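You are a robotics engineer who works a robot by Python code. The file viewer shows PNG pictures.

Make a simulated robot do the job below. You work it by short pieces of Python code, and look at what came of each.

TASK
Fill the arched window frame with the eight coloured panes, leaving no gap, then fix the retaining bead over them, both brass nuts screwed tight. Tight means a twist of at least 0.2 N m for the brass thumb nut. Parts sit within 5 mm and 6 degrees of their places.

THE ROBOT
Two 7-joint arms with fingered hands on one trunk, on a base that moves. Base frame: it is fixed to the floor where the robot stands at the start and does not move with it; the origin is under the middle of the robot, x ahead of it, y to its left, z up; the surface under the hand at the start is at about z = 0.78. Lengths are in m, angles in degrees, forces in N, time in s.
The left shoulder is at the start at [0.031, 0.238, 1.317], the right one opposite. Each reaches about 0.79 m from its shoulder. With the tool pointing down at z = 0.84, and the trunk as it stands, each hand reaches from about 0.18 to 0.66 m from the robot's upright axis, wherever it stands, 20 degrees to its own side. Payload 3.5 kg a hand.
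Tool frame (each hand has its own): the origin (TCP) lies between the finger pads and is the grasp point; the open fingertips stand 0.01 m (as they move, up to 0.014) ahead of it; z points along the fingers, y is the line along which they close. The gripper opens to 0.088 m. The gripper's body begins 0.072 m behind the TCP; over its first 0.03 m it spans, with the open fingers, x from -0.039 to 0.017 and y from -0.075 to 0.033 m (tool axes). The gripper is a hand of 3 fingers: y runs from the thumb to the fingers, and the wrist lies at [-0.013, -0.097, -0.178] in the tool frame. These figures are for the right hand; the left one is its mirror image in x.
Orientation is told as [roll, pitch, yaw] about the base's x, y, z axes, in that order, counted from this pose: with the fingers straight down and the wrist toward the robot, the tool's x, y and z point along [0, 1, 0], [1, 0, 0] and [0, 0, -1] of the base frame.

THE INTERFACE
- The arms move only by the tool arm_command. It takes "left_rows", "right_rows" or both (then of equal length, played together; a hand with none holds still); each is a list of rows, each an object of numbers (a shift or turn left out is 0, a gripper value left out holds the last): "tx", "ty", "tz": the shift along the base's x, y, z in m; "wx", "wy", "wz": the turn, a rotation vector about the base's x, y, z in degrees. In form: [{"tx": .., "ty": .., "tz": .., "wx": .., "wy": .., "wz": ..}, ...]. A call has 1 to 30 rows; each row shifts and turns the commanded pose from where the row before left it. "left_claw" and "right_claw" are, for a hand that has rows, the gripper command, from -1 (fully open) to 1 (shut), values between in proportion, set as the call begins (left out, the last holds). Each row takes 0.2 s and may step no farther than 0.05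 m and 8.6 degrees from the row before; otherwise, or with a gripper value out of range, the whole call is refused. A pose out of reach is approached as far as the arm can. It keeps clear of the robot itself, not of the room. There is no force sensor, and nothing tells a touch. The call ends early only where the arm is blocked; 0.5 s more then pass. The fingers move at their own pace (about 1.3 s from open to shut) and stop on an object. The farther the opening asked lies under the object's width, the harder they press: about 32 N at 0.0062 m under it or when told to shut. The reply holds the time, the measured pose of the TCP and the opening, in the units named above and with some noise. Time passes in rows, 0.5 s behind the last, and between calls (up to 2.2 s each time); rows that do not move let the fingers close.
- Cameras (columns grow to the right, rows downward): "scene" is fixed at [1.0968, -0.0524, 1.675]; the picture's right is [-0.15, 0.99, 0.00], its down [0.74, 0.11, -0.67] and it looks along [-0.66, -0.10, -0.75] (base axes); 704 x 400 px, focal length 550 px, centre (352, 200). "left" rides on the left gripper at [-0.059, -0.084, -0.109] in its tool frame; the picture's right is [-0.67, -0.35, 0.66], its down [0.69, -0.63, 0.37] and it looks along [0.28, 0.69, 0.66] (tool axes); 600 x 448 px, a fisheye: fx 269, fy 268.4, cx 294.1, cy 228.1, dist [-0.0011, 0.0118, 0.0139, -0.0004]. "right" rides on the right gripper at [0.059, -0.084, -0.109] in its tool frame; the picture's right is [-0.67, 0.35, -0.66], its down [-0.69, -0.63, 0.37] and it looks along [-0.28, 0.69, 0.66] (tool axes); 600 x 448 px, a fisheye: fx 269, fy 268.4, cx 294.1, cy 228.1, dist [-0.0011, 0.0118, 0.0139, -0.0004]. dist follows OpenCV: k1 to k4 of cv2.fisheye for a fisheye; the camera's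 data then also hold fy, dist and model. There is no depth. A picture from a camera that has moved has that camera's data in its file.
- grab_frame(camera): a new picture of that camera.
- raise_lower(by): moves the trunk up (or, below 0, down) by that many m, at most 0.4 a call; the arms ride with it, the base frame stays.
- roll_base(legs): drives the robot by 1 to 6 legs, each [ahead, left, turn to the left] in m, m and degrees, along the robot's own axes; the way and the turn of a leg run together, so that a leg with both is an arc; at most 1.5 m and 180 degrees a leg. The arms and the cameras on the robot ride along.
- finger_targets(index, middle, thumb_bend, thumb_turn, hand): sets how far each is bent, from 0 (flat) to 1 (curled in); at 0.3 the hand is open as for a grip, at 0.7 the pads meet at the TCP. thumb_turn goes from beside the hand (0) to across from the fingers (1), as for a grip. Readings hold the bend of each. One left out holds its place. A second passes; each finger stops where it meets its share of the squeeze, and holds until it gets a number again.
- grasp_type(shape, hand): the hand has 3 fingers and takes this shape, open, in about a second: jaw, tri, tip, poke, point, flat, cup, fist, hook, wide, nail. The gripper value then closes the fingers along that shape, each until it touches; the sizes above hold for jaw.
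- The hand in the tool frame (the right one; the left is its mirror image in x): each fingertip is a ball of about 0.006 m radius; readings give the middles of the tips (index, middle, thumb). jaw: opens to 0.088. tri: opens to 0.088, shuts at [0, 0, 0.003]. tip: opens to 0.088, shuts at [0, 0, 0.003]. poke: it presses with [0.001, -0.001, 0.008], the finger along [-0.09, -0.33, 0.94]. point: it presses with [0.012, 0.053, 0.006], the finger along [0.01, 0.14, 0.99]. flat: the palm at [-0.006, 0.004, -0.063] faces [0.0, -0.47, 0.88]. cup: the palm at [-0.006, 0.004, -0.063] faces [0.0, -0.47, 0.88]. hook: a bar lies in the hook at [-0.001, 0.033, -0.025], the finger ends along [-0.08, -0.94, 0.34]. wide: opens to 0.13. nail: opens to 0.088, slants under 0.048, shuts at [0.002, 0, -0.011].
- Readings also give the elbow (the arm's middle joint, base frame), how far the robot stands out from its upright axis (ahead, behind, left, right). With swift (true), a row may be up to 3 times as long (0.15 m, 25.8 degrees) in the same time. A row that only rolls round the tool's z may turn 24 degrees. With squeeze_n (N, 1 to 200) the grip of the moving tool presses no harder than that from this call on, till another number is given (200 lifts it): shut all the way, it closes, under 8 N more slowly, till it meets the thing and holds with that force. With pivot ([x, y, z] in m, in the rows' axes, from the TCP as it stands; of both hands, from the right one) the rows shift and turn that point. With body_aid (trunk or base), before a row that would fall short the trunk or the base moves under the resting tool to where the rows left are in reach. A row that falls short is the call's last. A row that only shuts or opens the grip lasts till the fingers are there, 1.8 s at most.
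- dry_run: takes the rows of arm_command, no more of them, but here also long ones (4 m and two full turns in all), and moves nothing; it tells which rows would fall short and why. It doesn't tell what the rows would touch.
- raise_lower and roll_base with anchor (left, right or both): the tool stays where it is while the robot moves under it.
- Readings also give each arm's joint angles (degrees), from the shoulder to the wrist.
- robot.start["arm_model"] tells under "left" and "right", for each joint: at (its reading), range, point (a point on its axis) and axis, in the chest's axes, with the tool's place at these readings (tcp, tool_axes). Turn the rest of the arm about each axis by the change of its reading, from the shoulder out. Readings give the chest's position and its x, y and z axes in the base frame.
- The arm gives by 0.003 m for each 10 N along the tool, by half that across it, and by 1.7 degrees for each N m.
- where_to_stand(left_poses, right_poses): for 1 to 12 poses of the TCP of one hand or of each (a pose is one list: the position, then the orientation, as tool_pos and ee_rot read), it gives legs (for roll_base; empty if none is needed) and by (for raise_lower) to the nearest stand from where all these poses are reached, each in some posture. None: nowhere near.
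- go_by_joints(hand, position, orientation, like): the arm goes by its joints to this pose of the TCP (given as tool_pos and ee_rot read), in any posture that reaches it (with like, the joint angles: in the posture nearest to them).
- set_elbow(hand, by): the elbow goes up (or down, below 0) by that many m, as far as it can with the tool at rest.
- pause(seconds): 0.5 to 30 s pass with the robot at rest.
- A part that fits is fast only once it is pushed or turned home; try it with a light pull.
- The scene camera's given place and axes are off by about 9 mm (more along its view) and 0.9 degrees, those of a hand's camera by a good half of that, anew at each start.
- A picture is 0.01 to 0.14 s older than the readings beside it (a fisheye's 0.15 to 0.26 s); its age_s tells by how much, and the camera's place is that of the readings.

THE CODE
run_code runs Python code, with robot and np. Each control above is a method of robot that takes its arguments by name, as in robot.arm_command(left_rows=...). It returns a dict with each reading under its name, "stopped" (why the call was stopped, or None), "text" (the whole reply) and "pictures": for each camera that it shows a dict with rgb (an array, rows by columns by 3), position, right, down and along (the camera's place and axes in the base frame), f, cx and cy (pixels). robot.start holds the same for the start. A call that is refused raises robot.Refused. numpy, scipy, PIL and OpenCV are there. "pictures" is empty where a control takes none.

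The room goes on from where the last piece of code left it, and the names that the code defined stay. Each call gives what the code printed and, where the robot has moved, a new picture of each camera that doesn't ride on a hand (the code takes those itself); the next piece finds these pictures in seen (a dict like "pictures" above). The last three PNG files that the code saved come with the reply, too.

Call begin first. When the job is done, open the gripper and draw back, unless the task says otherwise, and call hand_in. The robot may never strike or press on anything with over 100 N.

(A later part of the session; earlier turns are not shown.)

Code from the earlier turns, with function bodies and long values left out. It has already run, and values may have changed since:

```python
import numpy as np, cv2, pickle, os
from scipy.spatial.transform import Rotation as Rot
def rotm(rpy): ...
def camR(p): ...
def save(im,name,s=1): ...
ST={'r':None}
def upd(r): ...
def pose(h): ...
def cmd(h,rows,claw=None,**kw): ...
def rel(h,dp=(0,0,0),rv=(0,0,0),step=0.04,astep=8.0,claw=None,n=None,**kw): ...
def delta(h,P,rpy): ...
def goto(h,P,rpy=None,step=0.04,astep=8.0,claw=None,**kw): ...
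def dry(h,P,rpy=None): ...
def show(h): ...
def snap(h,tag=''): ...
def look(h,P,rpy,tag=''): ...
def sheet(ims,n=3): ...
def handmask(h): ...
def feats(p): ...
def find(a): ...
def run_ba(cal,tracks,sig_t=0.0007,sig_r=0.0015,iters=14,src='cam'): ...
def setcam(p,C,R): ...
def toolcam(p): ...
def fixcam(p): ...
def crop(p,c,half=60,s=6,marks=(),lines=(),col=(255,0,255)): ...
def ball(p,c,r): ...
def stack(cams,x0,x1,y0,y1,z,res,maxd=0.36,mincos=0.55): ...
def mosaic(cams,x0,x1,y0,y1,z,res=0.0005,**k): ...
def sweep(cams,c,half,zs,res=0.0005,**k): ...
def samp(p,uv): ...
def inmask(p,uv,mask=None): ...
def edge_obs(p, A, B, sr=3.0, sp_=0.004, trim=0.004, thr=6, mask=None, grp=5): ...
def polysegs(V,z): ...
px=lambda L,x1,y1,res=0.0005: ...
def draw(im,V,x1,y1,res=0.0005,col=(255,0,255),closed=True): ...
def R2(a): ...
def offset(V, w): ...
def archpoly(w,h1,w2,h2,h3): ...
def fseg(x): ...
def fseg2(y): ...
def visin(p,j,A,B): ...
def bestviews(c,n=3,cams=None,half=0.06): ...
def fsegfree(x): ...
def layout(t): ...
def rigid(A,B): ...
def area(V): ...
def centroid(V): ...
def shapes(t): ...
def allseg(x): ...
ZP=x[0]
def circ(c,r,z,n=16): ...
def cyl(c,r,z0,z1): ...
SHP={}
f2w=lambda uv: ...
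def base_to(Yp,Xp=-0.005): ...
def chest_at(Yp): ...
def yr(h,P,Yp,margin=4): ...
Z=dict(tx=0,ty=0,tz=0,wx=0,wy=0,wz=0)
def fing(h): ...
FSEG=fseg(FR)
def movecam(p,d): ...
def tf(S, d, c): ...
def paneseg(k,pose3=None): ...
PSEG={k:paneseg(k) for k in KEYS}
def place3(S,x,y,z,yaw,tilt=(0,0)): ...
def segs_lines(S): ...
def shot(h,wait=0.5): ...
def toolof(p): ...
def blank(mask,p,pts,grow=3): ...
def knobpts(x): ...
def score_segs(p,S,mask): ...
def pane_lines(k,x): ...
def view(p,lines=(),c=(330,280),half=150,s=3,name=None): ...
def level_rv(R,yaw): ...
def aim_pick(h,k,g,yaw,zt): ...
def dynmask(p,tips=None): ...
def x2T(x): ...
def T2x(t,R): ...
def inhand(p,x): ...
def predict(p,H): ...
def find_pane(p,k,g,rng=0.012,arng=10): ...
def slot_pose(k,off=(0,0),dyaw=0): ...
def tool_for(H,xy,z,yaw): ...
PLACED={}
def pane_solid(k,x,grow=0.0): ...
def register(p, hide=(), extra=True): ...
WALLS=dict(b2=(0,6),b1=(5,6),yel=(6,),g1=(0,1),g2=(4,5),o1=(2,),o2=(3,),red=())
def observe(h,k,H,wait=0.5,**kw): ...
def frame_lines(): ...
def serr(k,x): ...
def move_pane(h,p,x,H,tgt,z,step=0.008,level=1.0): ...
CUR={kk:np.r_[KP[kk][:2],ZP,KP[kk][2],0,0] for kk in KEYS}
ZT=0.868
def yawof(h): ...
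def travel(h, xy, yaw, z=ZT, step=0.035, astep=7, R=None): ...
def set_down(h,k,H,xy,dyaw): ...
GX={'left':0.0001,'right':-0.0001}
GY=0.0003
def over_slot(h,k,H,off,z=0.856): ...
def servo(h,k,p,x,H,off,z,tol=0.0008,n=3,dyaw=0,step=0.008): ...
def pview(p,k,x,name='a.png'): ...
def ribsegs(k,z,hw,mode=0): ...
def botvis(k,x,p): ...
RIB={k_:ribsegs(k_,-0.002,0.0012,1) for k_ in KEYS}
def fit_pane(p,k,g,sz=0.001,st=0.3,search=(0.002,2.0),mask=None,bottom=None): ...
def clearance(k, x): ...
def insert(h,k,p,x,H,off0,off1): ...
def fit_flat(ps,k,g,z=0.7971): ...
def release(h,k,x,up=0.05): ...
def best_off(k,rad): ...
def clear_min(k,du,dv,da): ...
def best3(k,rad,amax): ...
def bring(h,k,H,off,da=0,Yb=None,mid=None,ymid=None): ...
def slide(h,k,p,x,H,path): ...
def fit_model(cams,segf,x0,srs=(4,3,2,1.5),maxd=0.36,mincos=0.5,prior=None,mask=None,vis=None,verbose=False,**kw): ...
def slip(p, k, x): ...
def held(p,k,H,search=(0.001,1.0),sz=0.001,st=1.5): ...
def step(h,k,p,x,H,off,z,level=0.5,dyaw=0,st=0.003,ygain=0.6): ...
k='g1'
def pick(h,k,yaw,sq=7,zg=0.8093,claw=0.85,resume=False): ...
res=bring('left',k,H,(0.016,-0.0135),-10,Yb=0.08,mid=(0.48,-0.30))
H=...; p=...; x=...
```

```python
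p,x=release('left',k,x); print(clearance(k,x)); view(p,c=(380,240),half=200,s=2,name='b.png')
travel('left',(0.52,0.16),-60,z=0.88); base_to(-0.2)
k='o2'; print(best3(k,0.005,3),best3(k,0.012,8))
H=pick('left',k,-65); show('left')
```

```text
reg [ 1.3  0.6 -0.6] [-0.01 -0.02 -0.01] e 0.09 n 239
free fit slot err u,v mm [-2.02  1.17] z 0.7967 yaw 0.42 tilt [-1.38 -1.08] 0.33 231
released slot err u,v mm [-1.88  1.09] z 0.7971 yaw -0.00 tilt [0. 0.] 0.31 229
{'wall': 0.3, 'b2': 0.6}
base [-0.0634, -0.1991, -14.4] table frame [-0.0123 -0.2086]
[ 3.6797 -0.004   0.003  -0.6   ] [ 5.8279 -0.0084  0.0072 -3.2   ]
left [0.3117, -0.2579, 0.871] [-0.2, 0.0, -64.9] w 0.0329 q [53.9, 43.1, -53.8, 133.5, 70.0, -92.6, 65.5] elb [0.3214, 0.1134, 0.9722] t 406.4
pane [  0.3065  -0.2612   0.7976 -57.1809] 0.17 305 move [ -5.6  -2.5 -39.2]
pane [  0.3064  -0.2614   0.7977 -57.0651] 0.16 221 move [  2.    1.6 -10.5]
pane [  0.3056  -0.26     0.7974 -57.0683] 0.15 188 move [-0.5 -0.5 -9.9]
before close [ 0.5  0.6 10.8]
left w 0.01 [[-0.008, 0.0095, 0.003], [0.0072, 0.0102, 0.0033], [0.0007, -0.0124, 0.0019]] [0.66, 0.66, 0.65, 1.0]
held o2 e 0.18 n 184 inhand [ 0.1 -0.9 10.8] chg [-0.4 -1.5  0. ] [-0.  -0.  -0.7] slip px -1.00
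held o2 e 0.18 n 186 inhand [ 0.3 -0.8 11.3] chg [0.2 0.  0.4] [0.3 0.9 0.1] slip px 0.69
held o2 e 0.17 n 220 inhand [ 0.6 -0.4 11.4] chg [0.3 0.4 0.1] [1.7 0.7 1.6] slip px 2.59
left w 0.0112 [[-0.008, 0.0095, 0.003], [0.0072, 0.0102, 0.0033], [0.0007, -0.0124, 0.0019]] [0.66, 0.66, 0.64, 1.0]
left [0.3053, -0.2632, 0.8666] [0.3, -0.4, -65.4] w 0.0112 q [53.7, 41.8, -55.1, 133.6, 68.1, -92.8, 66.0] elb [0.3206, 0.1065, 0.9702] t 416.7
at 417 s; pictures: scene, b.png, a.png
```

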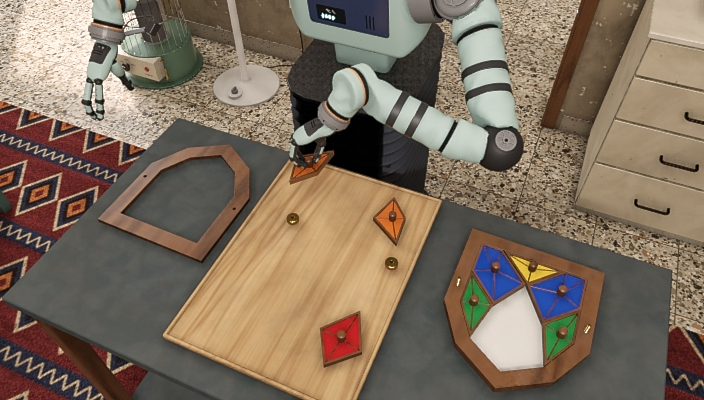

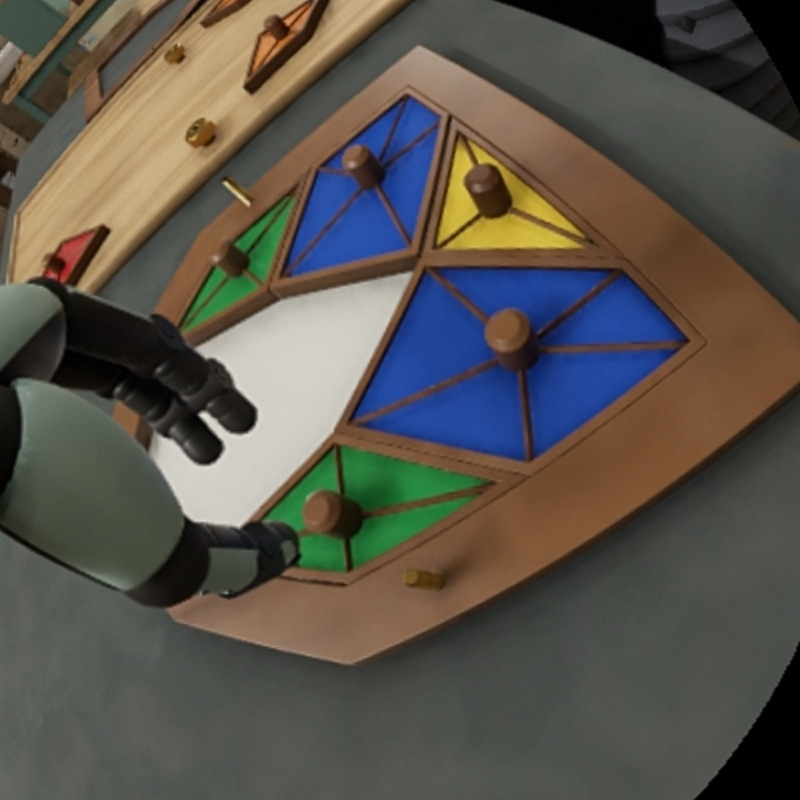

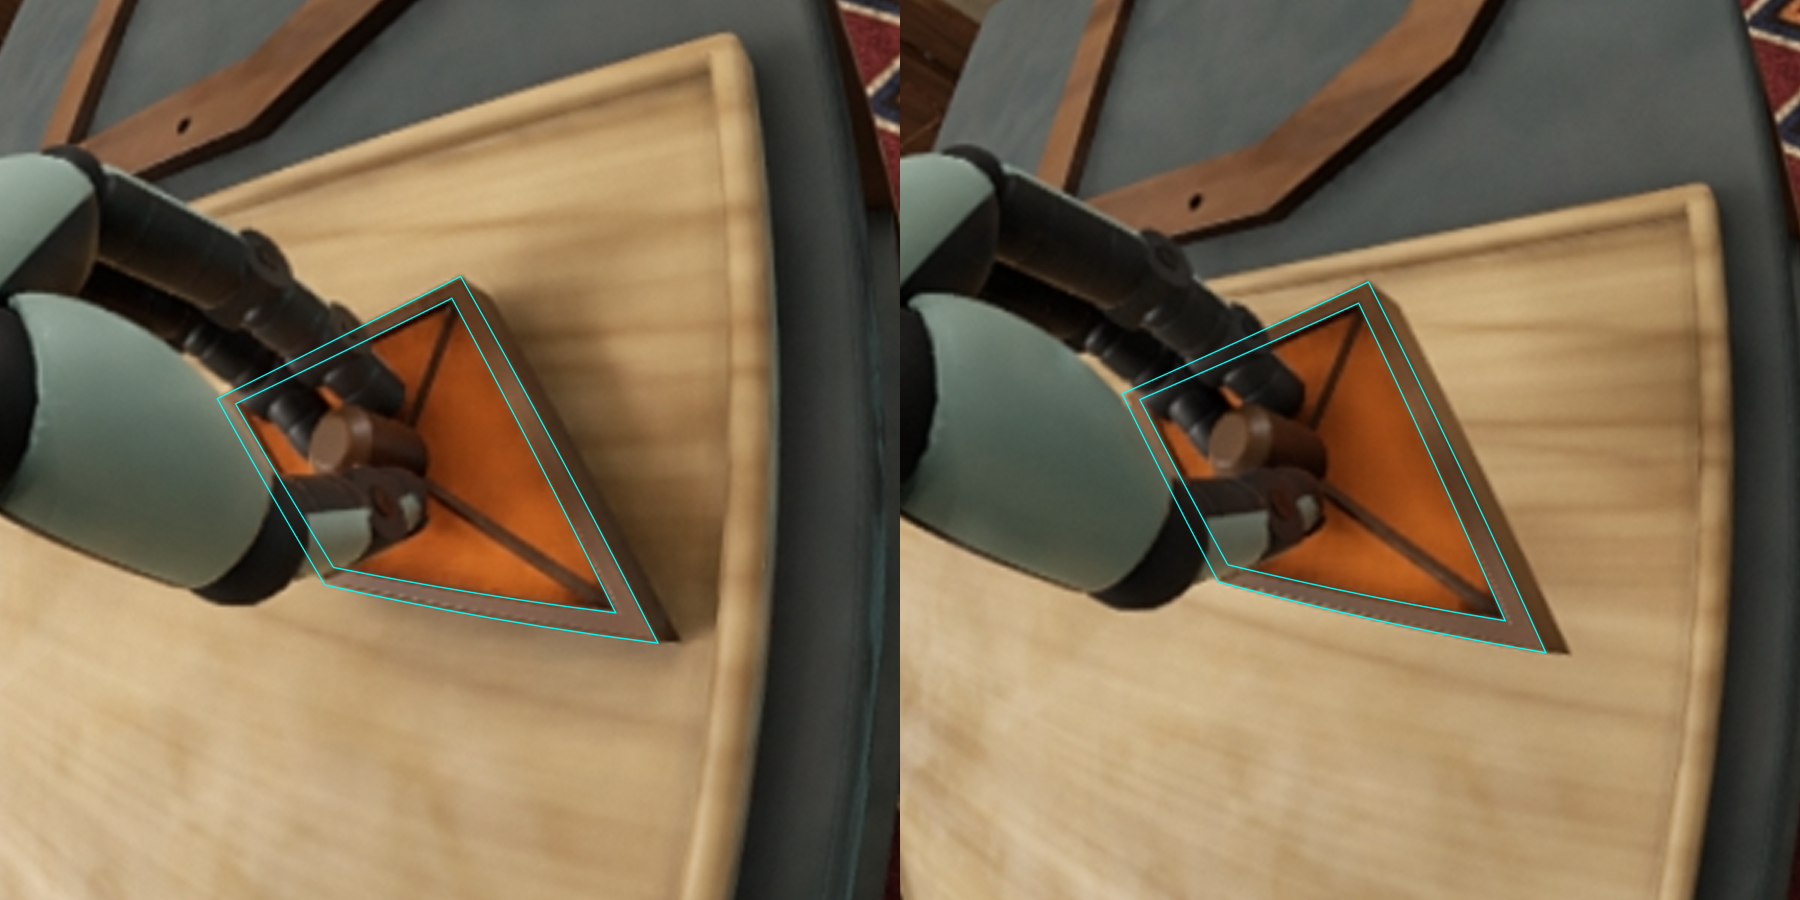

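```python
def register(p,hide=(),extra=True):
    m=p['mask']
    for pts in hide: m=blank(m,p,pts,4)
    for kk,xx in PLACED.items(): m=blank(m,p,knobpts(xx),2)
    keep=[j for j in range(14) if j>=7 or not any(j in WALLS[kk] for kk in PLACED)]
    S=[FSEG[keep]]
    if extra:
        for kk,xx in PLACED.items():
            n_=len(SHP[kk]); S.append(place3(np.vstack([PSEG[kk][n_:],RIB[kk]]),*xx[:4]))
    c=np.array(p['position']); pr=lambda d:np.r_[d[:3]/0.0015,d[3:]/0.001]
    x,e,n=fit_model([p],lambda d:tf(S[0],d,c),np.zeros(6),srs=(5,3,2),mask=m,mincos=0.2,maxd=0.4,sp_=0.002,prior=pr)
    S=np.vstack(S)
    x,e,n=fit_model([p],lambda d:tf(S,d,c),x,srs=(2,1.5),mask=m,mincos=0.2,maxd=0.3,sp_=0.003,prior=pr)
    Rd=Rot.from_rotvec(x[3:]).as_matrix()
    q=setcam(p,c-Rd.T@x[:3],Rd.T@camR(p))
    print('reg',np.round(x[:3]*1000,1),np.round(np.degrees(x[3:]),2),'e %.2f n %d'%(e,n))
    return q
res=bring('left',k,H,(-0.005,0.0045),-1,Yb=-0.02,mid=(0.48,-0.14))
if res: p,x,H=res
```

```text
base [-0.0032, -0.0133, -14.0] table frame [ 0.0002 -0.0137]
held o2 e 0.25 n 219 inhand [ 0.8 -0.5 12.1] chg [ 0.3 -0.1  0.7] [-0.9 -2.1 -0.6] slip px 2.41
left w 0.0111 [[-0.008, 0.0095, 0.003], [0.0072, 0.0102, 0.0033], [0.0007, -0.0124, 0.0019]] [0.67, 0.66, 0.64, 1.0]
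left [0.6121, 0.1307, 0.8653] [0.8, -1.3, -25.1] w 0.0111 q [44.6, 64.8, -35.5, 104.8, 70.8, -72.4, 54.6] elb [0.337, 0.4005, 1.0268] t 424.2
left w 0.0111 [[-0.008, 0.0095, 0.003], [0.0072, 0.0102, 0.0033], [0.0007, -0.0124, 0.0019]] [0.67, 0.66, 0.64, 1.0]
reg [ 0.4  0.5 -0.6] [-0.03  0.02 -0.05] e 0.25 n 424
held o2 e 0.19 n 221 inhand [ 0.7 -0.2 12.2] chg [-0.1  0.4  0.1] [0.5 0.  0.2] slip px 1.36
slot err u,v mm [-6.4   4.11] z 0.8543 yaw -1.31 tilt [0.35 0.44]
   move [  1.4   0.1 -22.3] [-0.35 -0.44  0.31]
reg [ 0.3  0.5 -0.3] [-0.02  0.02 -0.06] e 0.24 n 360
held o2 e 0.26 n 218 inhand [ 0.4 -0.  12.1] chg [-0.3  0.1 -0.1] [-0.9  0.  -1.5] slip px 1.59
slot err u,v mm [-3.3   3.82] z 0.8344 yaw 0.60 tilt [-0.44 -0.88]
   move [ -1.3   1.  -20.4] [ 0.45  0.87 -1.6 ]
reg [ 0.2 -0.  -0.3] [-0.02  0.02 -0.05] e 0.24 n 358
held o2 e 0.25 n 218 inhand [ 0.5  0.1 12.2] chg [0.1 0.1 0.1] [-0.  -0.1  0. ] slip px 0.67
slot err u,v mm [-4.44  5.02] z 0.8137 yaw -0.97 tilt [-0.07 -0.1 ]
{'wall': 3.2, 'b1': 5.4, 'g2': 5.6}
at 428 s; pictures: scene, b.png
```

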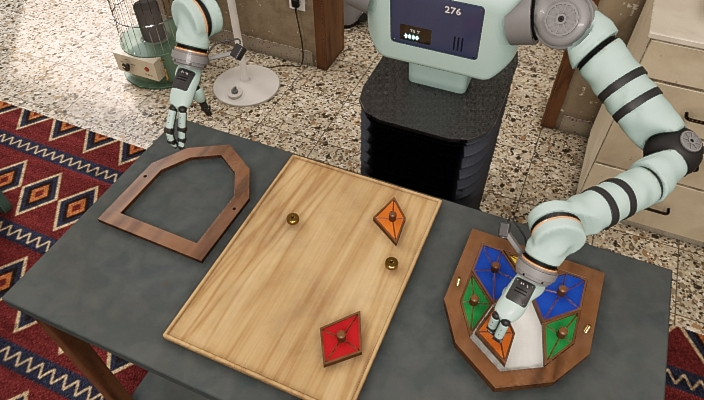

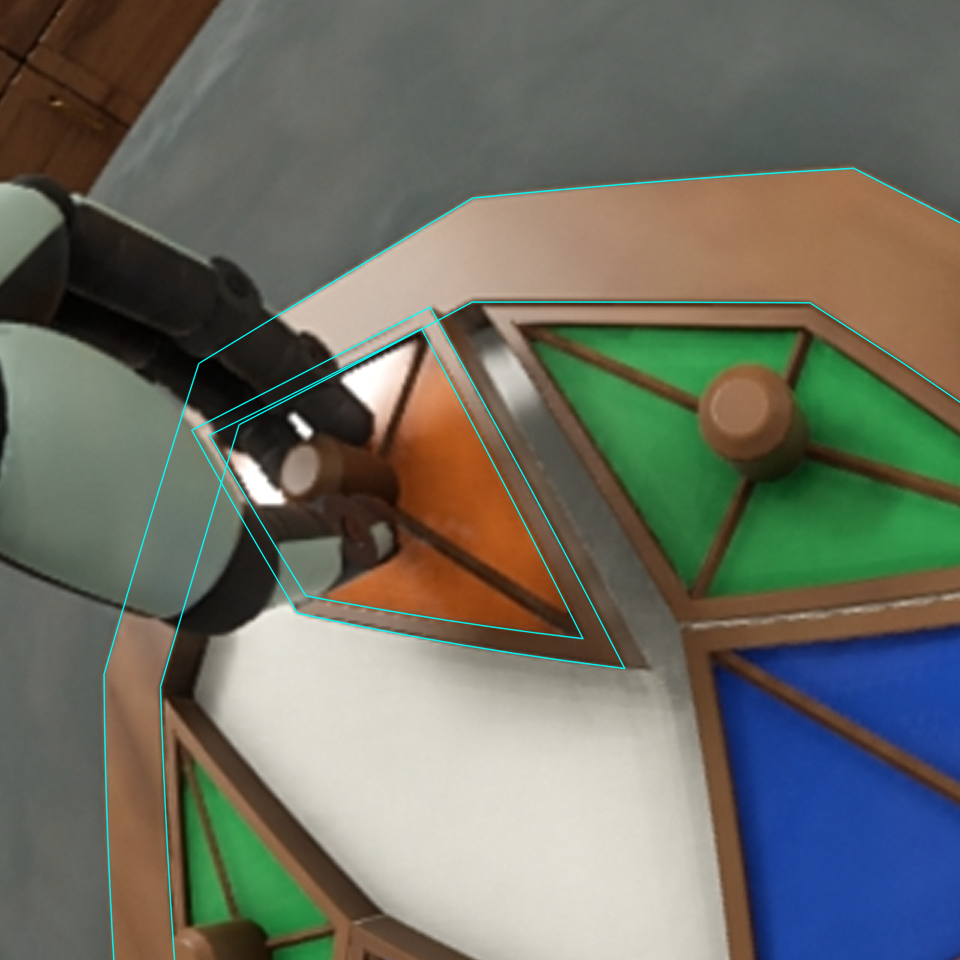

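```python
ok,p,x,H=slide('left',k,p,x,H,[(-0.0045,0.004,-0.5,0.805),(-0.003,0.002,0,0.7988),(0.0005,-0.0026,0,0.7975)])
if ok and x[2]<0.799:
    p,x=release('left',k,x); print(clearance(k,x)); view(p,c=(380,280),half=160,s=3,name='b.png')
```

```text
move [-0.3 -1.  -8.7] [0.04 0.05 0.47]
reg [-0.3  0.7 -0.1] [-0.02  0.02 -0.01] e 0.29 n 351
held o2 e 0.25 n 186 inhand [ 0.6 -0.1 12.2] chg [ 0.1 -0.1 -0. ] [-0.1 -0.2  1.3] slip px 2.62
slot err u,v mm [-4.52  3.49] z 0.8048 yaw -1.77 tilt [-0.18 -0.02]
       {'wall': 4.2, 'b1': 4.7, 'g2': 3.7}
   move [ 1.1 -1.9 -6. ] [0.09 0.01 1.77]
reg [ 0.9  0.1 -0.5] [-0.04  0.02 -0.02] e 0.28 n 338
held o2 e 0.21 n 186 inhand [ 0.6 -0.1 12.2] chg [-0.1 -0.1 -0. ] [-0.  -0.1  0. ] slip px 0.87
slot err u,v mm [-3.04  3.  ] z 0.7994 yaw -0.18 tilt [-0.32  0.13]
       {'wall': 3.1, 'b1': 3.8, 'g2': 4.2}
   move [ 1.9 -6.4 -1.9] [ 0.16 -0.07  0.18]
reg [-0.1  0.4  0. ] [-0.02  0.03 -0.01] e 0.30 n 306
held o2 e 0.21 n 180 inhand [ 1.2 -0.5 12.2] chg [ 0.7 -0.3 -0. ] [-0.1 -0.   0.7] slip px 1.63
slot err u,v mm [-0.93 -1.66] z 0.7975 yaw -0.39 tilt [-0.24  0.24]
       {'wall': 0.5, 'b1': 1.2, 'g2': 0.1}
reg [-0.   0.2  0.2] [-0.03  0.02 -0.05] e 0.27 n 363
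free fit slot err u,v mm [-0.95 -1.69] z 0.7964 yaw -0.69 tilt [-1.1  -0.22] 0.25 274
released slot err u,v mm [-1.11 -1.86] z 0.7971 yaw -0.64 tilt [0. 0.] 0.3 275
{'wall': 0.5, 'b1': 1.2, 'g2': -0.1}
at 435 s; pictures: scene, a.png, b.png
```

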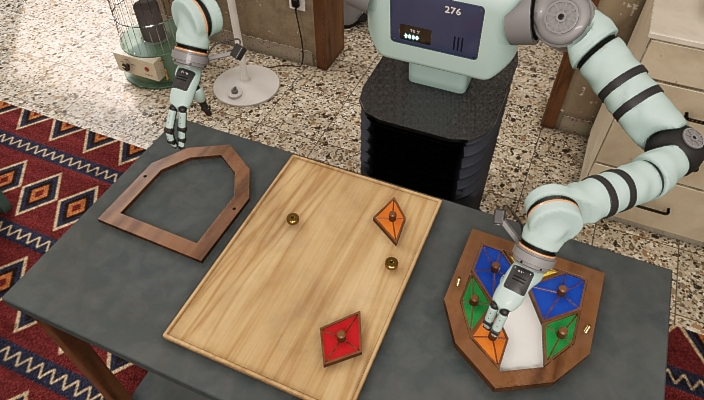

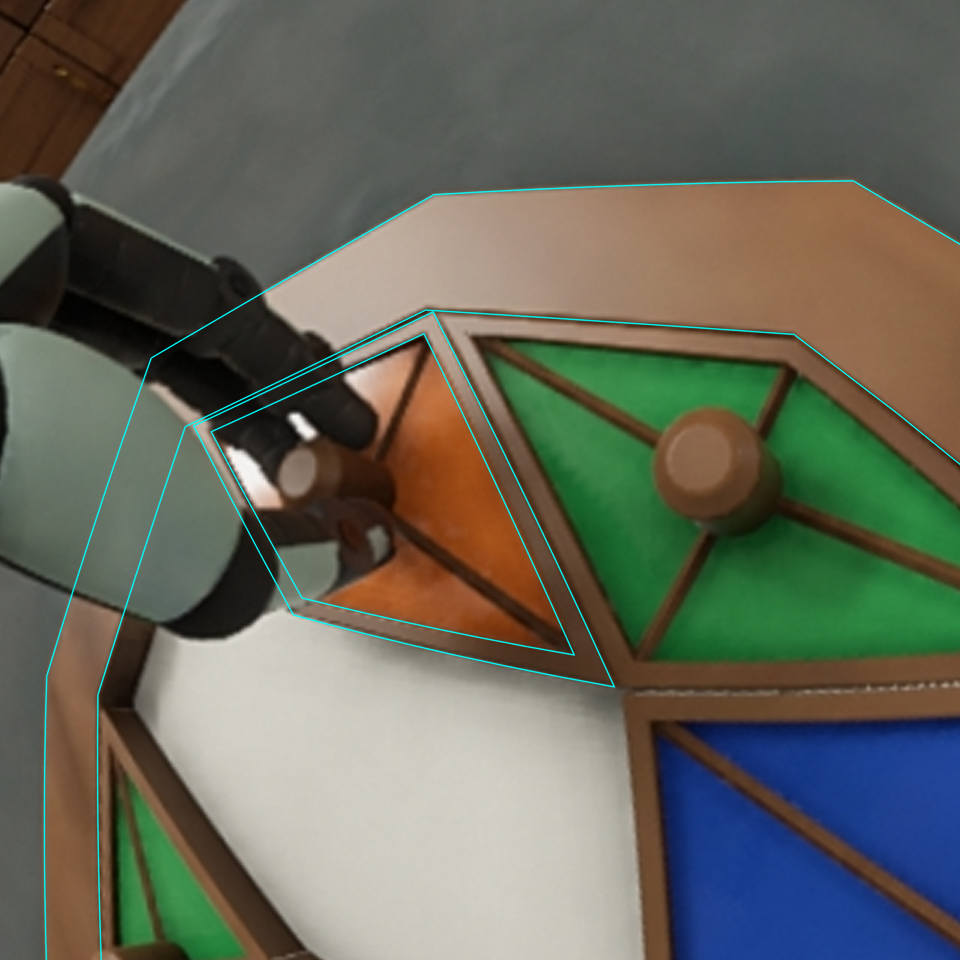

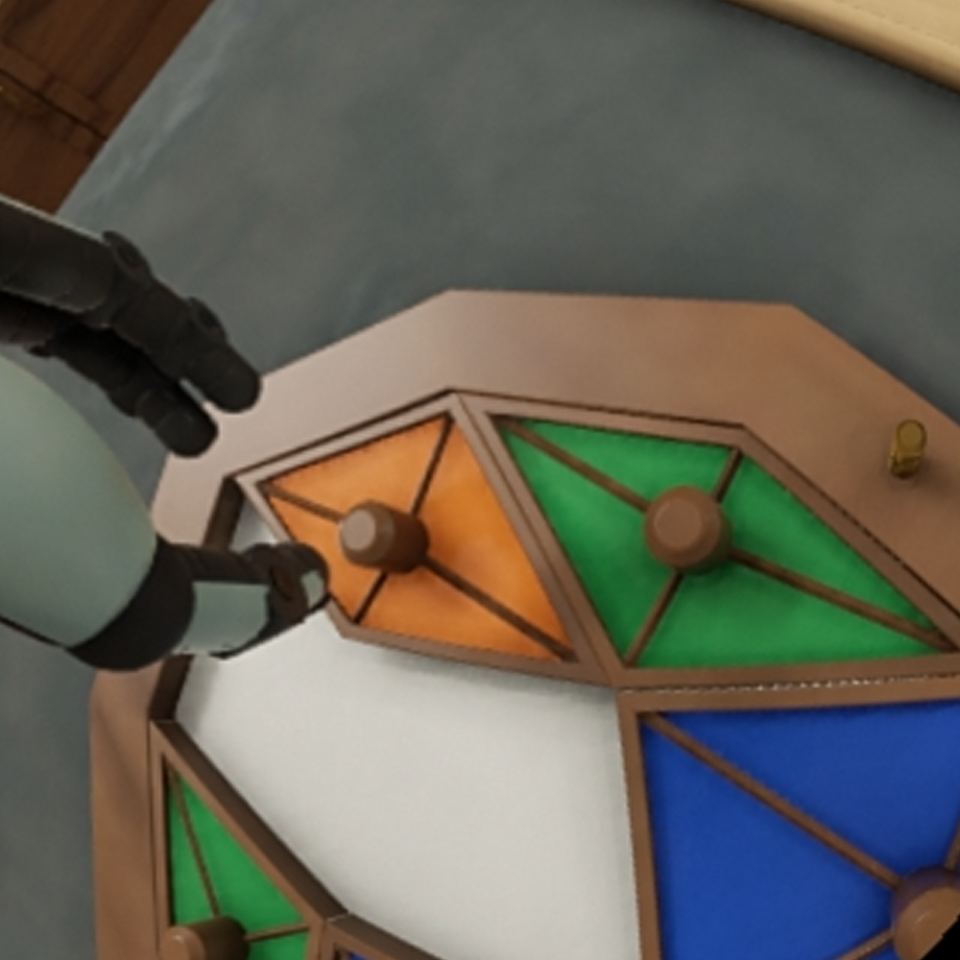

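```python
travel('left',(0.52,0.06),-60,z=0.88); base_to(-0.15)
k='o1'; print(best3(k,0.003,2),best3(k,0.006,4))
H=pick('left',k,-90); show('left')
if H is not None:
    set_down('left',k,H,(0.51,-0.18),80)
    H=pick('left',k,-75)
```

```text
base [-0.0481, -0.1417, -14.8] table frame [-0.0116 -0.1492]
[ 2.1859 -0.0012 -0.0003  0.4   ] [ 2.1045 -0.0006 -0.0006  0.    ]
left [0.3781, -0.0748, 0.8678] [-0.2, 0.0, -90.1] w 0.0325 q [39.2, 69.5, -37.0, 126.1, 103.5, -68.3, -2.1] elb [0.2769, 0.2859, 1.0309] t 440.5
pane [   0.3764   -0.077     0.7974 -151.4848] 0.11 288 move [ -2.1  -1.6 -35.5]
pane [   0.3767   -0.0757    0.7965 -151.5559] 0.11 240 move [  0.1  -0.4 -15.8]
pane [   0.3773   -0.0769    0.7981 -151.4663] 0.11 173 move [ 0.4 -0.1 -8.3]
before close [ 1.2 -0.7 11.9]
before close [-0.4  0.8 12.6]
left w 0.0124 [[-0.0066, 0.0096, 0.0032], [0.0063, 0.0109, 0.0036], [-0.0001, -0.012, 0.0025]] [0.66, 0.66, 0.63, 1.0]
held o1 e 0.12 n 186 inhand [-0.2 -0.4 12.5] chg [ 0.1 -1.2 -0. ] [ 0.1 -0.   0.3] slip px -1.00
held o1 e 0.11 n 187 inhand [-0.4 -0.7 12.4] chg [-0.1 -0.3 -0.1] [ 1.7 -0.9  0.5] slip px 0.92
held o1 e 0.11 n 246 inhand [-0.1 -0.3 13. ] chg [0.3 0.4 0.6] [-0.9  1.6 -0.9] slip px 2.26
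left w 0.0115 [[-0.0066, 0.0096, 0.0032], [0.0072, 0.0099, 0.0032], [-0.0001, -0.012, 0.0025]] [0.66, 0.66, 0.64, 1.0]
left [0.3767, -0.0763, 0.8659] [0.0, -0.3, -90.2] w 0.0115 q [38.7, 69.1, -36.8, 126.7, 102.5, -68.1, -1.7] elb [0.2764, 0.2863, 1.029] t 451.9
held o1 e 0.10 n 247 inhand [-0.2 -0.2 13.3] chg [-0.1  0.2  0.3] [ 0.4  0.1 -0.2] slip px 0.93
left w 0.0115 [[-0.0066, 0.0096, 0.0032], [0.0072, 0.0099, 0.0032], [-0.0001, -0.012, 0.0025]] [0.66, 0.66, 0.64, 1.0]
held o1 e 0.22 n 250 inhand [-0.7 -0.3 13.7] chg [-0.5 -0.1  0.4] [ 1.5 -2.7  1.2] slip px 3.52
left w 0.0115 [[-0.0066, 0.0096, 0.0032], [0.0072, 0.0099, 0.0032], [-0.0001, -0.012, 0.0025]] [0.66, 0.67, 0.64, 1.0]
left [0.5091, -0.1792, 0.8226] [0.6, -0.1, -10.4] w 0.0115 q [54.5, 35.9, -49.6, 103.3, 56.0, -104.5, 99.6] elb [0.3366, 0.1278, 0.9606] t 457.9
   move [-0.8 -0.2 -7.5] [ 0.72 -3.24 -0.  ]
held o1 e 0.21 n 188 inhand [-0.8 -0.4 13.7] chg [-0.1 -0.1  0.1] [ 0.7 -0.2  0. ] slip px 1.45
   move [-0.2 -0.1 -5.3] [ 0.34 -0.81 -0.  ]
held o1 e 0.16 n 188 inhand [-0.8 -0.4 13.8] chg [-0. -0.  0.] [ 0.   0.  -0.1] slip px 0.21
down [  0.5078  -0.18     0.7964 -73.4512  -0.0544   0.037 ] 0.20517506782360953 286
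left [0.51, -0.1826, 0.8668] [-0.3, -0.1, -75.1] w 0.0338 q [60.0, 47.0, -45.8, 95.1, 94.1, -72.6, 9.9] elb [0.3545, 0.1656, 1.009] t 466.6
pane [  0.508   -0.1801   0.7972 -73.457 ] 0.13 280 move [ -1.3   3.4 -35.5]
pane [  0.5075  -0.1793   0.7969 -73.3712] 0.16 266 move [  0.6   0.9 -15.2]
pane [  0.5081  -0.1795   0.796  -73.3706] 0.21 217 move [-0.1 -0.1 -7.1]
before close [ 0.8  0.7 11.3]
before close [ 0.1  0.8 11.9]
left w 0.0139 [[-0.0072, 0.0093, 0.0028], [0.0066, 0.0102, 0.0031], [0.0007, -0.0129, 0.0027]] [0.67, 0.66, 0.63, 1.0]
held o1 e 0.22 n 209 inhand [ 0.1 -1.  11.8] chg [ 0.  -1.8 -0.1] [ 0.1 -0.1 -0.8] slip px 3.02
held o1 e 0.17 n 205 inhand [-0.1 -1.2 11.7] chg [-0.2 -0.3 -0.1] [ 2.6 -0.4 -2.9] slip px 1.98
held o1 e 0.20 n 239 inhand [-0.3 -0.6 12. ] chg [-0.2  0.6  0.3] [-2.4 -0.3  3. ] slip px 1.43
left w 0.0109 [[-0.0078, 0.0092, 0.0035], [0.0072, 0.0102, 0.0028], [-0.0002, -0.0117, 0.0021]] [0.68, 0.67, 0.64, 1.0]
at 478 s; pictures: scene, a.png
```

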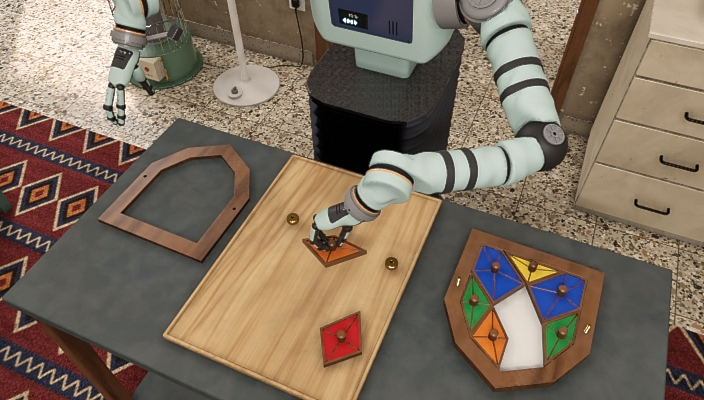

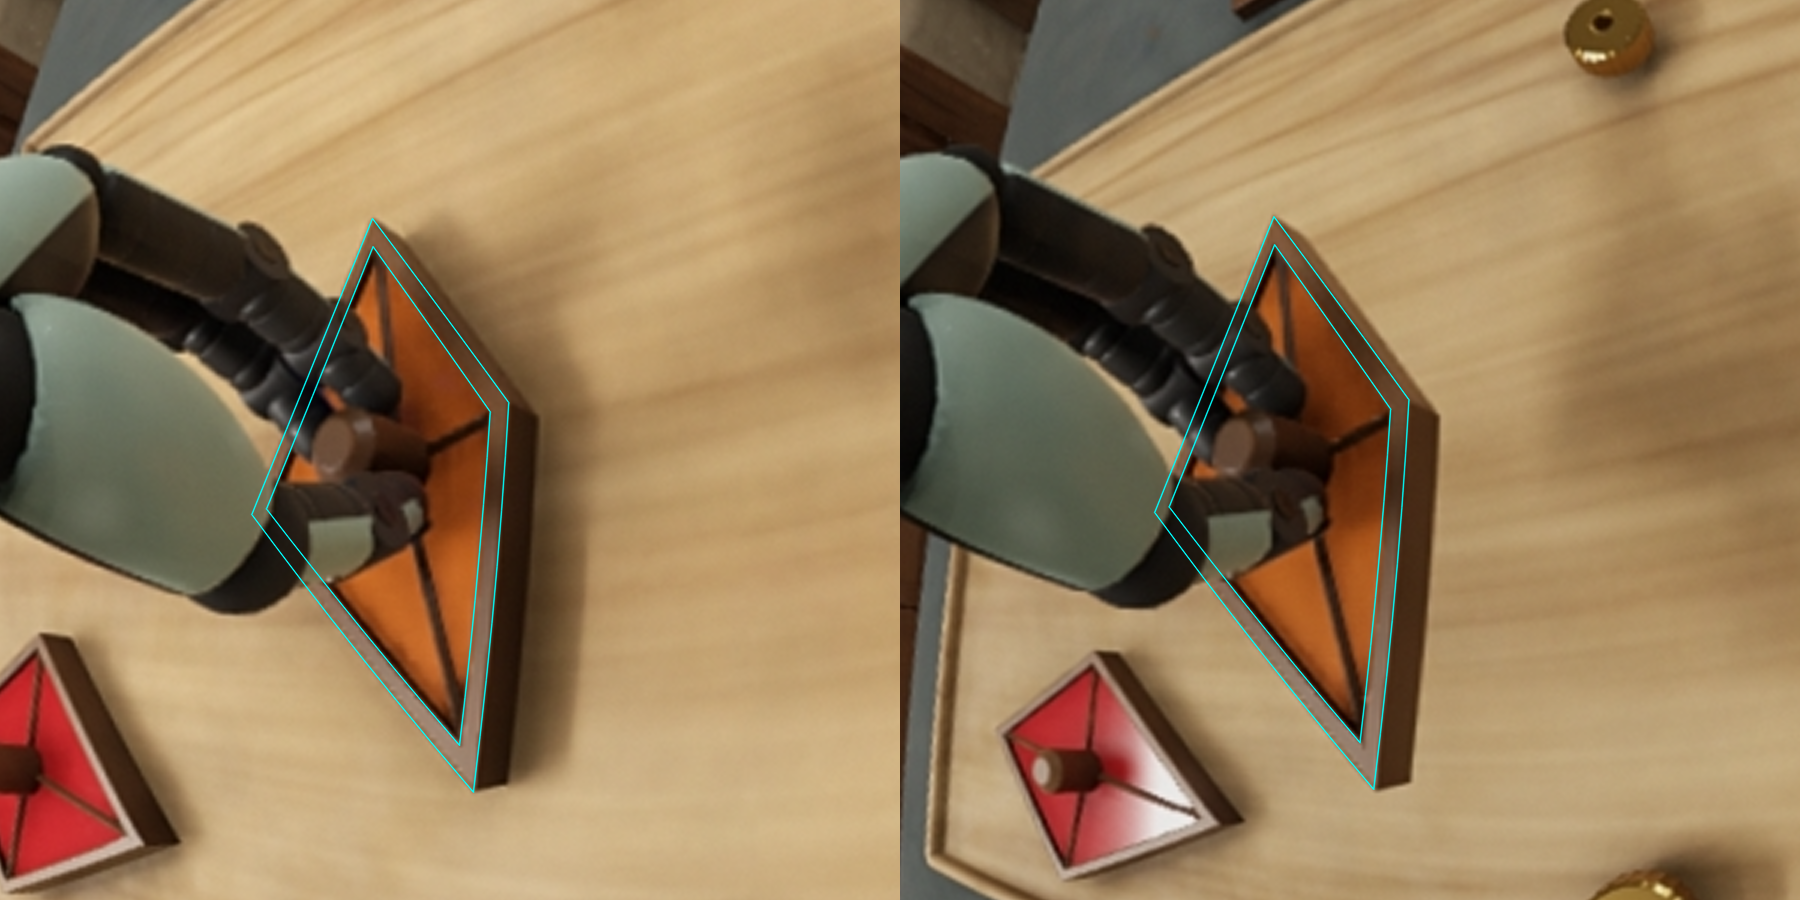

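```python
res=bring('left',k,H,(-0.0012,-0.0003),0.4,Yb=0.02,mid=(0.52,-0.06))
if res: p,x,H=res
```

```text
base [0.0003, 0.0168, -14.2] table frame [-0.0039  0.0164]
held o1 e 0.21 n 268 inhand [ 0.2 -0.5 12.8] chg [0.5 0.1 0.8] [-0.6 -1.5  0.8] slip px 1.28
left w 0.0108 [[-0.0078, 0.0092, 0.0035], [0.0072, 0.0102, 0.0028], [-0.0002, -0.0117, 0.0021]] [0.68, 0.67, 0.64, 1.0]
left [0.6288, 0.1749, 0.8675] [2.0, -0.2, -17.0] w 0.0111 q [48.4, 66.8, -40.0, 103.3, 69.7, -75.3, 64.2] elb [0.3479, 0.4289, 1.0441] t 483.8
left w 0.0111 [[-0.0083, 0.0097, 0.003], [0.0072, 0.0102, 0.0028], [-0.0002, -0.0117, 0.0021]] [0.67, 0.67, 0.64, 1.0]
reg [0.2 0.3 0.5] [-0.03  0.   -0.04] e 0.30 n 507
held o1 e 0.20 n 266 inhand [ 0.3  0.1 13.5] chg [0.1 0.6 0.7] [ 0.1  0.3 -0.9] slip px 1.51
slot err u,v mm [-1.81 -2.35] z 0.8551 yaw 1.08 tilt [0.27 0.01]
   move [  1.1   1.9 -23.1] [-0.27 -0.   -0.68]
reg [-0.3 -0.  -0.2] [-0.02  0.   -0.03] e 0.30 n 461
held o1 e 0.22 n 266 inhand [ 0.4  0.1 13.6] chg [0.  0.  0.1] [ 0.  0. -0.] slip px 0.45
slot err u,v mm [-0.84  1.03] z 0.8320 yaw 0.60 tilt [0.34 0.11]
   move [ -0.7  -1.1 -18. ] [-0.34 -0.11 -0.2 ]
reg [-0.3  0.5 -0. ] [-0.01 -0.   -0.06] e 0.30 n 449
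held o1 e 0.19 n 262 inhand [ 0.5  0.  13.3] chg [ 0.2 -0.1 -0.3] [0.1 0.  2.3] slip px 2.13
slot err u,v mm [-1.28 -0.93] z 0.8163 yaw -1.84 tilt [-0.  -0.2]
   move [ 0.3  0.6 -2.3] [-0.    0.2   2.24]
reg [ 0.3 -0.7 -0.6] [-0.03  0.   -0.05] e 0.34 n 439
held o1 e 0.20 n 265 inhand [ 0.5  0.  13.2] chg [-0.  0. -0.] [ 0.1 -0.   0.1] slip px 0.63
slot err u,v mm [-0.72  0.06] z 0.8137 yaw 0.08 tilt [-0.05  0.01]
{'wall': 1.8, 'b2': 1.9, 'g1': 2.2, 'o2': 2.7}
at 488 s; pictures: scene, b.png
```

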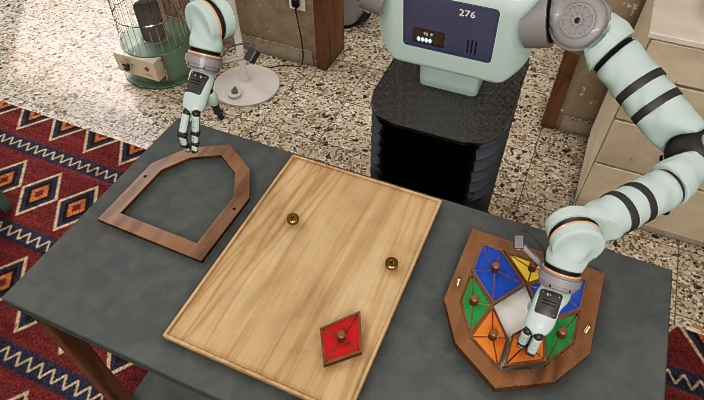

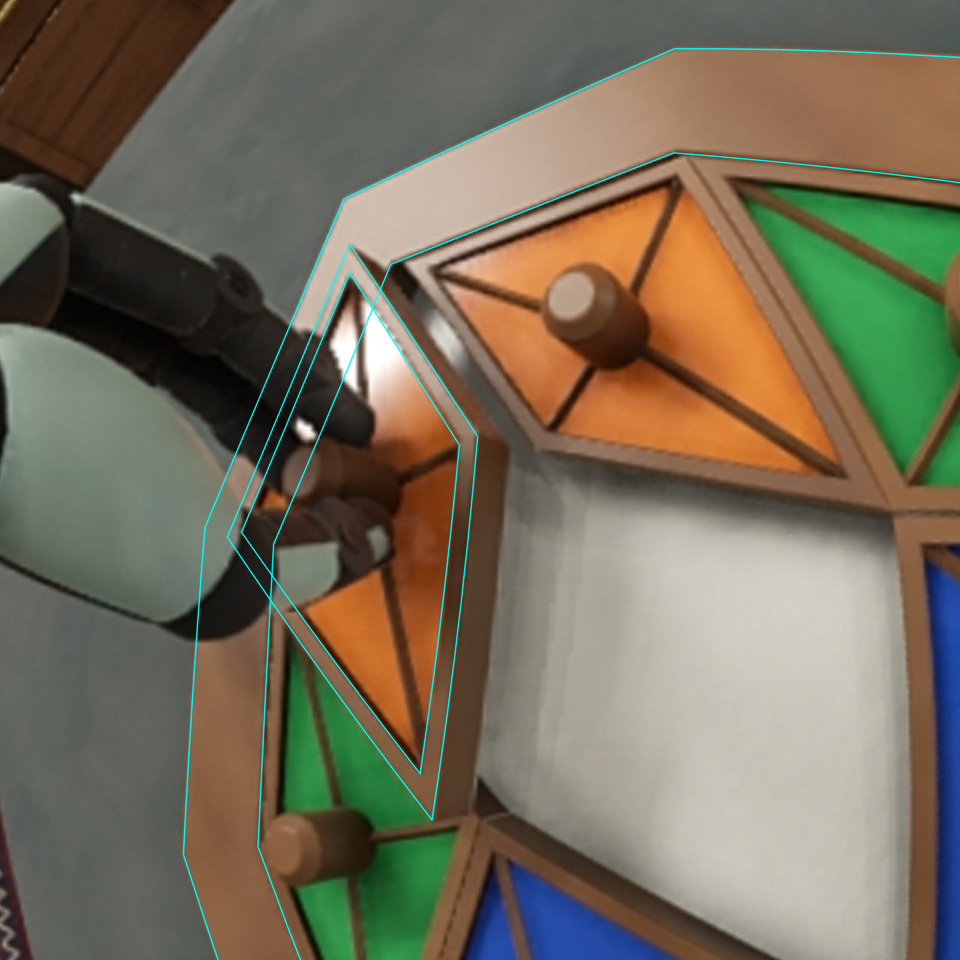

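```python
ok,p,x,H=slide('left',k,p,x,H,[(-0.001,0.0,0.3,0.811),(-0.001,0.0,0.3,0.8055),(-0.0008,0.0003,0.2,0.7995)])
```

```text
move [-0.3  0.  -2.7] [ 0.03 -0.    0.22]
reg [ 0.1  0.2 -0.6] [-0.02  0.   -0.05] e 0.29 n 449
held o1 e 0.26 n 266 inhand [ 0.4 -0.4 13.2] chg [-0.1 -0.5 -0.1] [ 0.   0.3 -1.3] slip px 1.57
slot err u,v mm [-1.64 -0.08] z 0.8100 yaw 1.88 tilt [ 0.28 -0.06]
       {'wall': 1.2, 'b2': 2.9, 'g1': 1.3, 'o2': 2.4}
   move [ 0.6 -0.1 -4.5] [-0.14  0.03 -1.58]
reg [-0.   0.8 -0.5] [-0.01  0.01 -0.05] e 0.29 n 443
held o1 e 0.25 n 207 inhand [ 0.4 -0.6 13.1] chg [-0.  -0.2 -0.1] [ 0.2  0.1 -0.2] slip px 0.30
slot err u,v mm [-1.54  0.61] z 0.8066 yaw 0.50 tilt [0.12 0.29]
       {'wall': 1.8, 'b2': 1.3, 'g1': 1.2, 'o2': 3.3}
   move [ 0.6 -0.5 -7.1] [-0.06 -0.15 -0.3 ]
reg [-0.1 -0.9 -0.4] [-0.01 -0.   -0.08] e 0.30 n 420
held o1 e 0.17 n 208 inhand [ 0.4 -0.6 13.1] chg [-0.   0.1 -0. ] [ 0.3  0.1 -0.2] slip px 0.97
slot err u,v mm [-0.72 -0.28] z 0.7984 yaw 0.16 tilt [0.26 0.52]
       {'wall': 2.1, 'b2': 2.2, 'g1': 2.4, 'o2': 2.4}
at 492 s; pictures: scene, a.png
```

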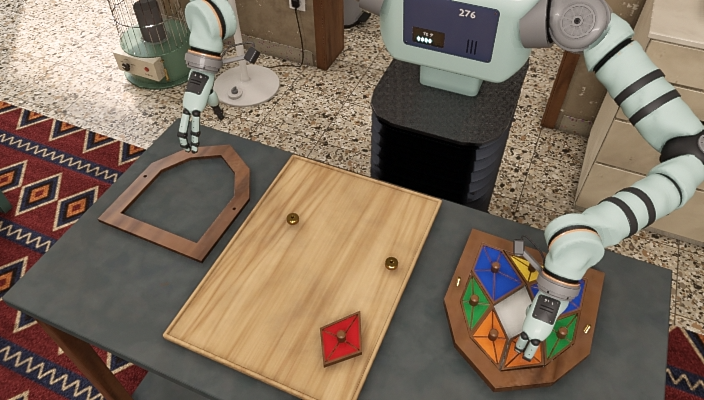

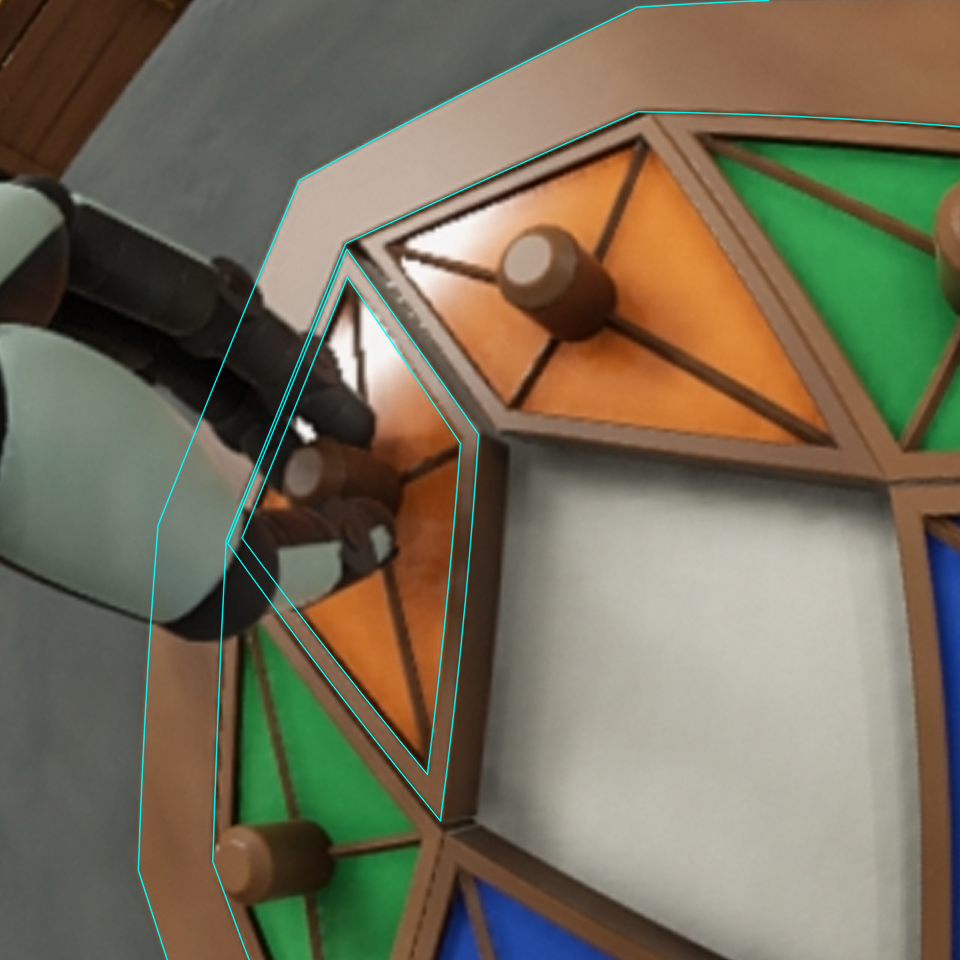

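```python
ok,p,x,H=slide('left',k,p,x,H,[(0.0008,0.0018,0,0.7965)])
p,x=release('left',k,x); print(clearance(k,x)); view(p,c=(400,280),half=170,s=3,name='b.png')
k='red'; print(best3(k,0.002,1))
travel('left',(0.58,0.06),-20,z=0.88); base_to(-0.17)
H=pick('left',k,-25); show('left')
```

```text
move [ 2.   1.6 -1.9] [-0.13 -0.26 -0.16]
reg [-0.  0. -1.] [ 0.01 -0.01 -0.09] e 0.26 n 403
held o1 e 0.28 n 208 inhand [ 0.3 -0.4 13.3] chg [-0.1  0.1  0.2] [ 0.2 -0.1 -0. ] slip px 0.28
slot err u,v mm [0.34 1.84] z 0.7967 yaw 0.16 tilt [-0.15  0.17]
       {'wall': -0.3, 'b2': 3.0, 'g1': 0.7, 'o2': 4.5}
reg [ 0.6  0.6 -1.4] [-0.    0.   -0.06] e 0.28 n 519
free fit slot err u,v mm [0.02 1.72] z 0.7957 yaw 0.32 tilt [-0.54 -0.45] 0.18 286
released slot err u,v mm [-0.43  1.22] z 0.7971 yaw 0.73 tilt [0. 0.] 0.26 283
{'wall': 0.6, 'b2': 1.6, 'g1': 0.9, 'o2': 3.8}
[ 1.616  -0.0012 -0.0002 -0.2   ]
base [-0.0415, -0.1664, -13.9] table frame [ 0.0009 -0.1715]
left [0.6587, -0.1343, 0.8674] [0.1, 0.1, -25.2] w 0.0319 q [65.9, 43.5, -44.6, 72.8, 70.8, -72.8, 46.9] elb [0.3632, 0.1188, 1.0275] t 501.6
pane [  0.6578  -0.1371   0.798  -22.5606] 0.22 325 move [ -1.7  -2.8 -36.4]
pane [  0.6568  -0.137    0.7976 -22.4176] 0.21 258 move [ -0.1  -0.5 -14.6]
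pane [  0.6576  -0.1376   0.7977 -22.3776] 0.19 216 move [-0.4  0.7 -9. ]
before close [ 0.8  1.1 12.3]
before close [ 1.   0.2 11.8]
before close [-0.   0.6 12.4]
left w 0.0111 [[-0.0067, 0.0099, 0.0039], [0.008, 0.0112, 0.0031], [0.0, -0.0121, 0.0018]] [0.65, 0.66, 0.64, 1.0]
held red e 0.21 n 211 inhand [ 0.1 -0.3 12.4] chg [ 0.1 -0.9  0. ] [ 0.  -0.2 -0.1] slip px -1.00
held red e 0.22 n 216 inhand [-0.5 -1.2 11.8] chg [-0.6 -0.8 -0.7] [ 3.  -0.9 -0.3] slip px 2.80
held red e 0.28 n 247 inhand [ 0.2 -0.  12.7] chg [0.7 1.1 0.9] [-1.7  1.  -0.3] slip px 1.35
left w 0.0098 [[-0.0077, 0.0105, 0.0039], [0.008, 0.0112, 0.0031], [-0.0004, -0.011, 0.0017]] [0.65, 0.66, 0.65, 1.0]
left [0.66, -0.1354, 0.8669] [0.2, 0.0, -25.1] w 0.0098 q [65.4, 43.1, -44.1, 73.0, 69.8, -73.0, 47.2] elb [0.3629, 0.1162, 1.0262] t 514.2
at 514 s; pictures: scene, b.png, a.png
```

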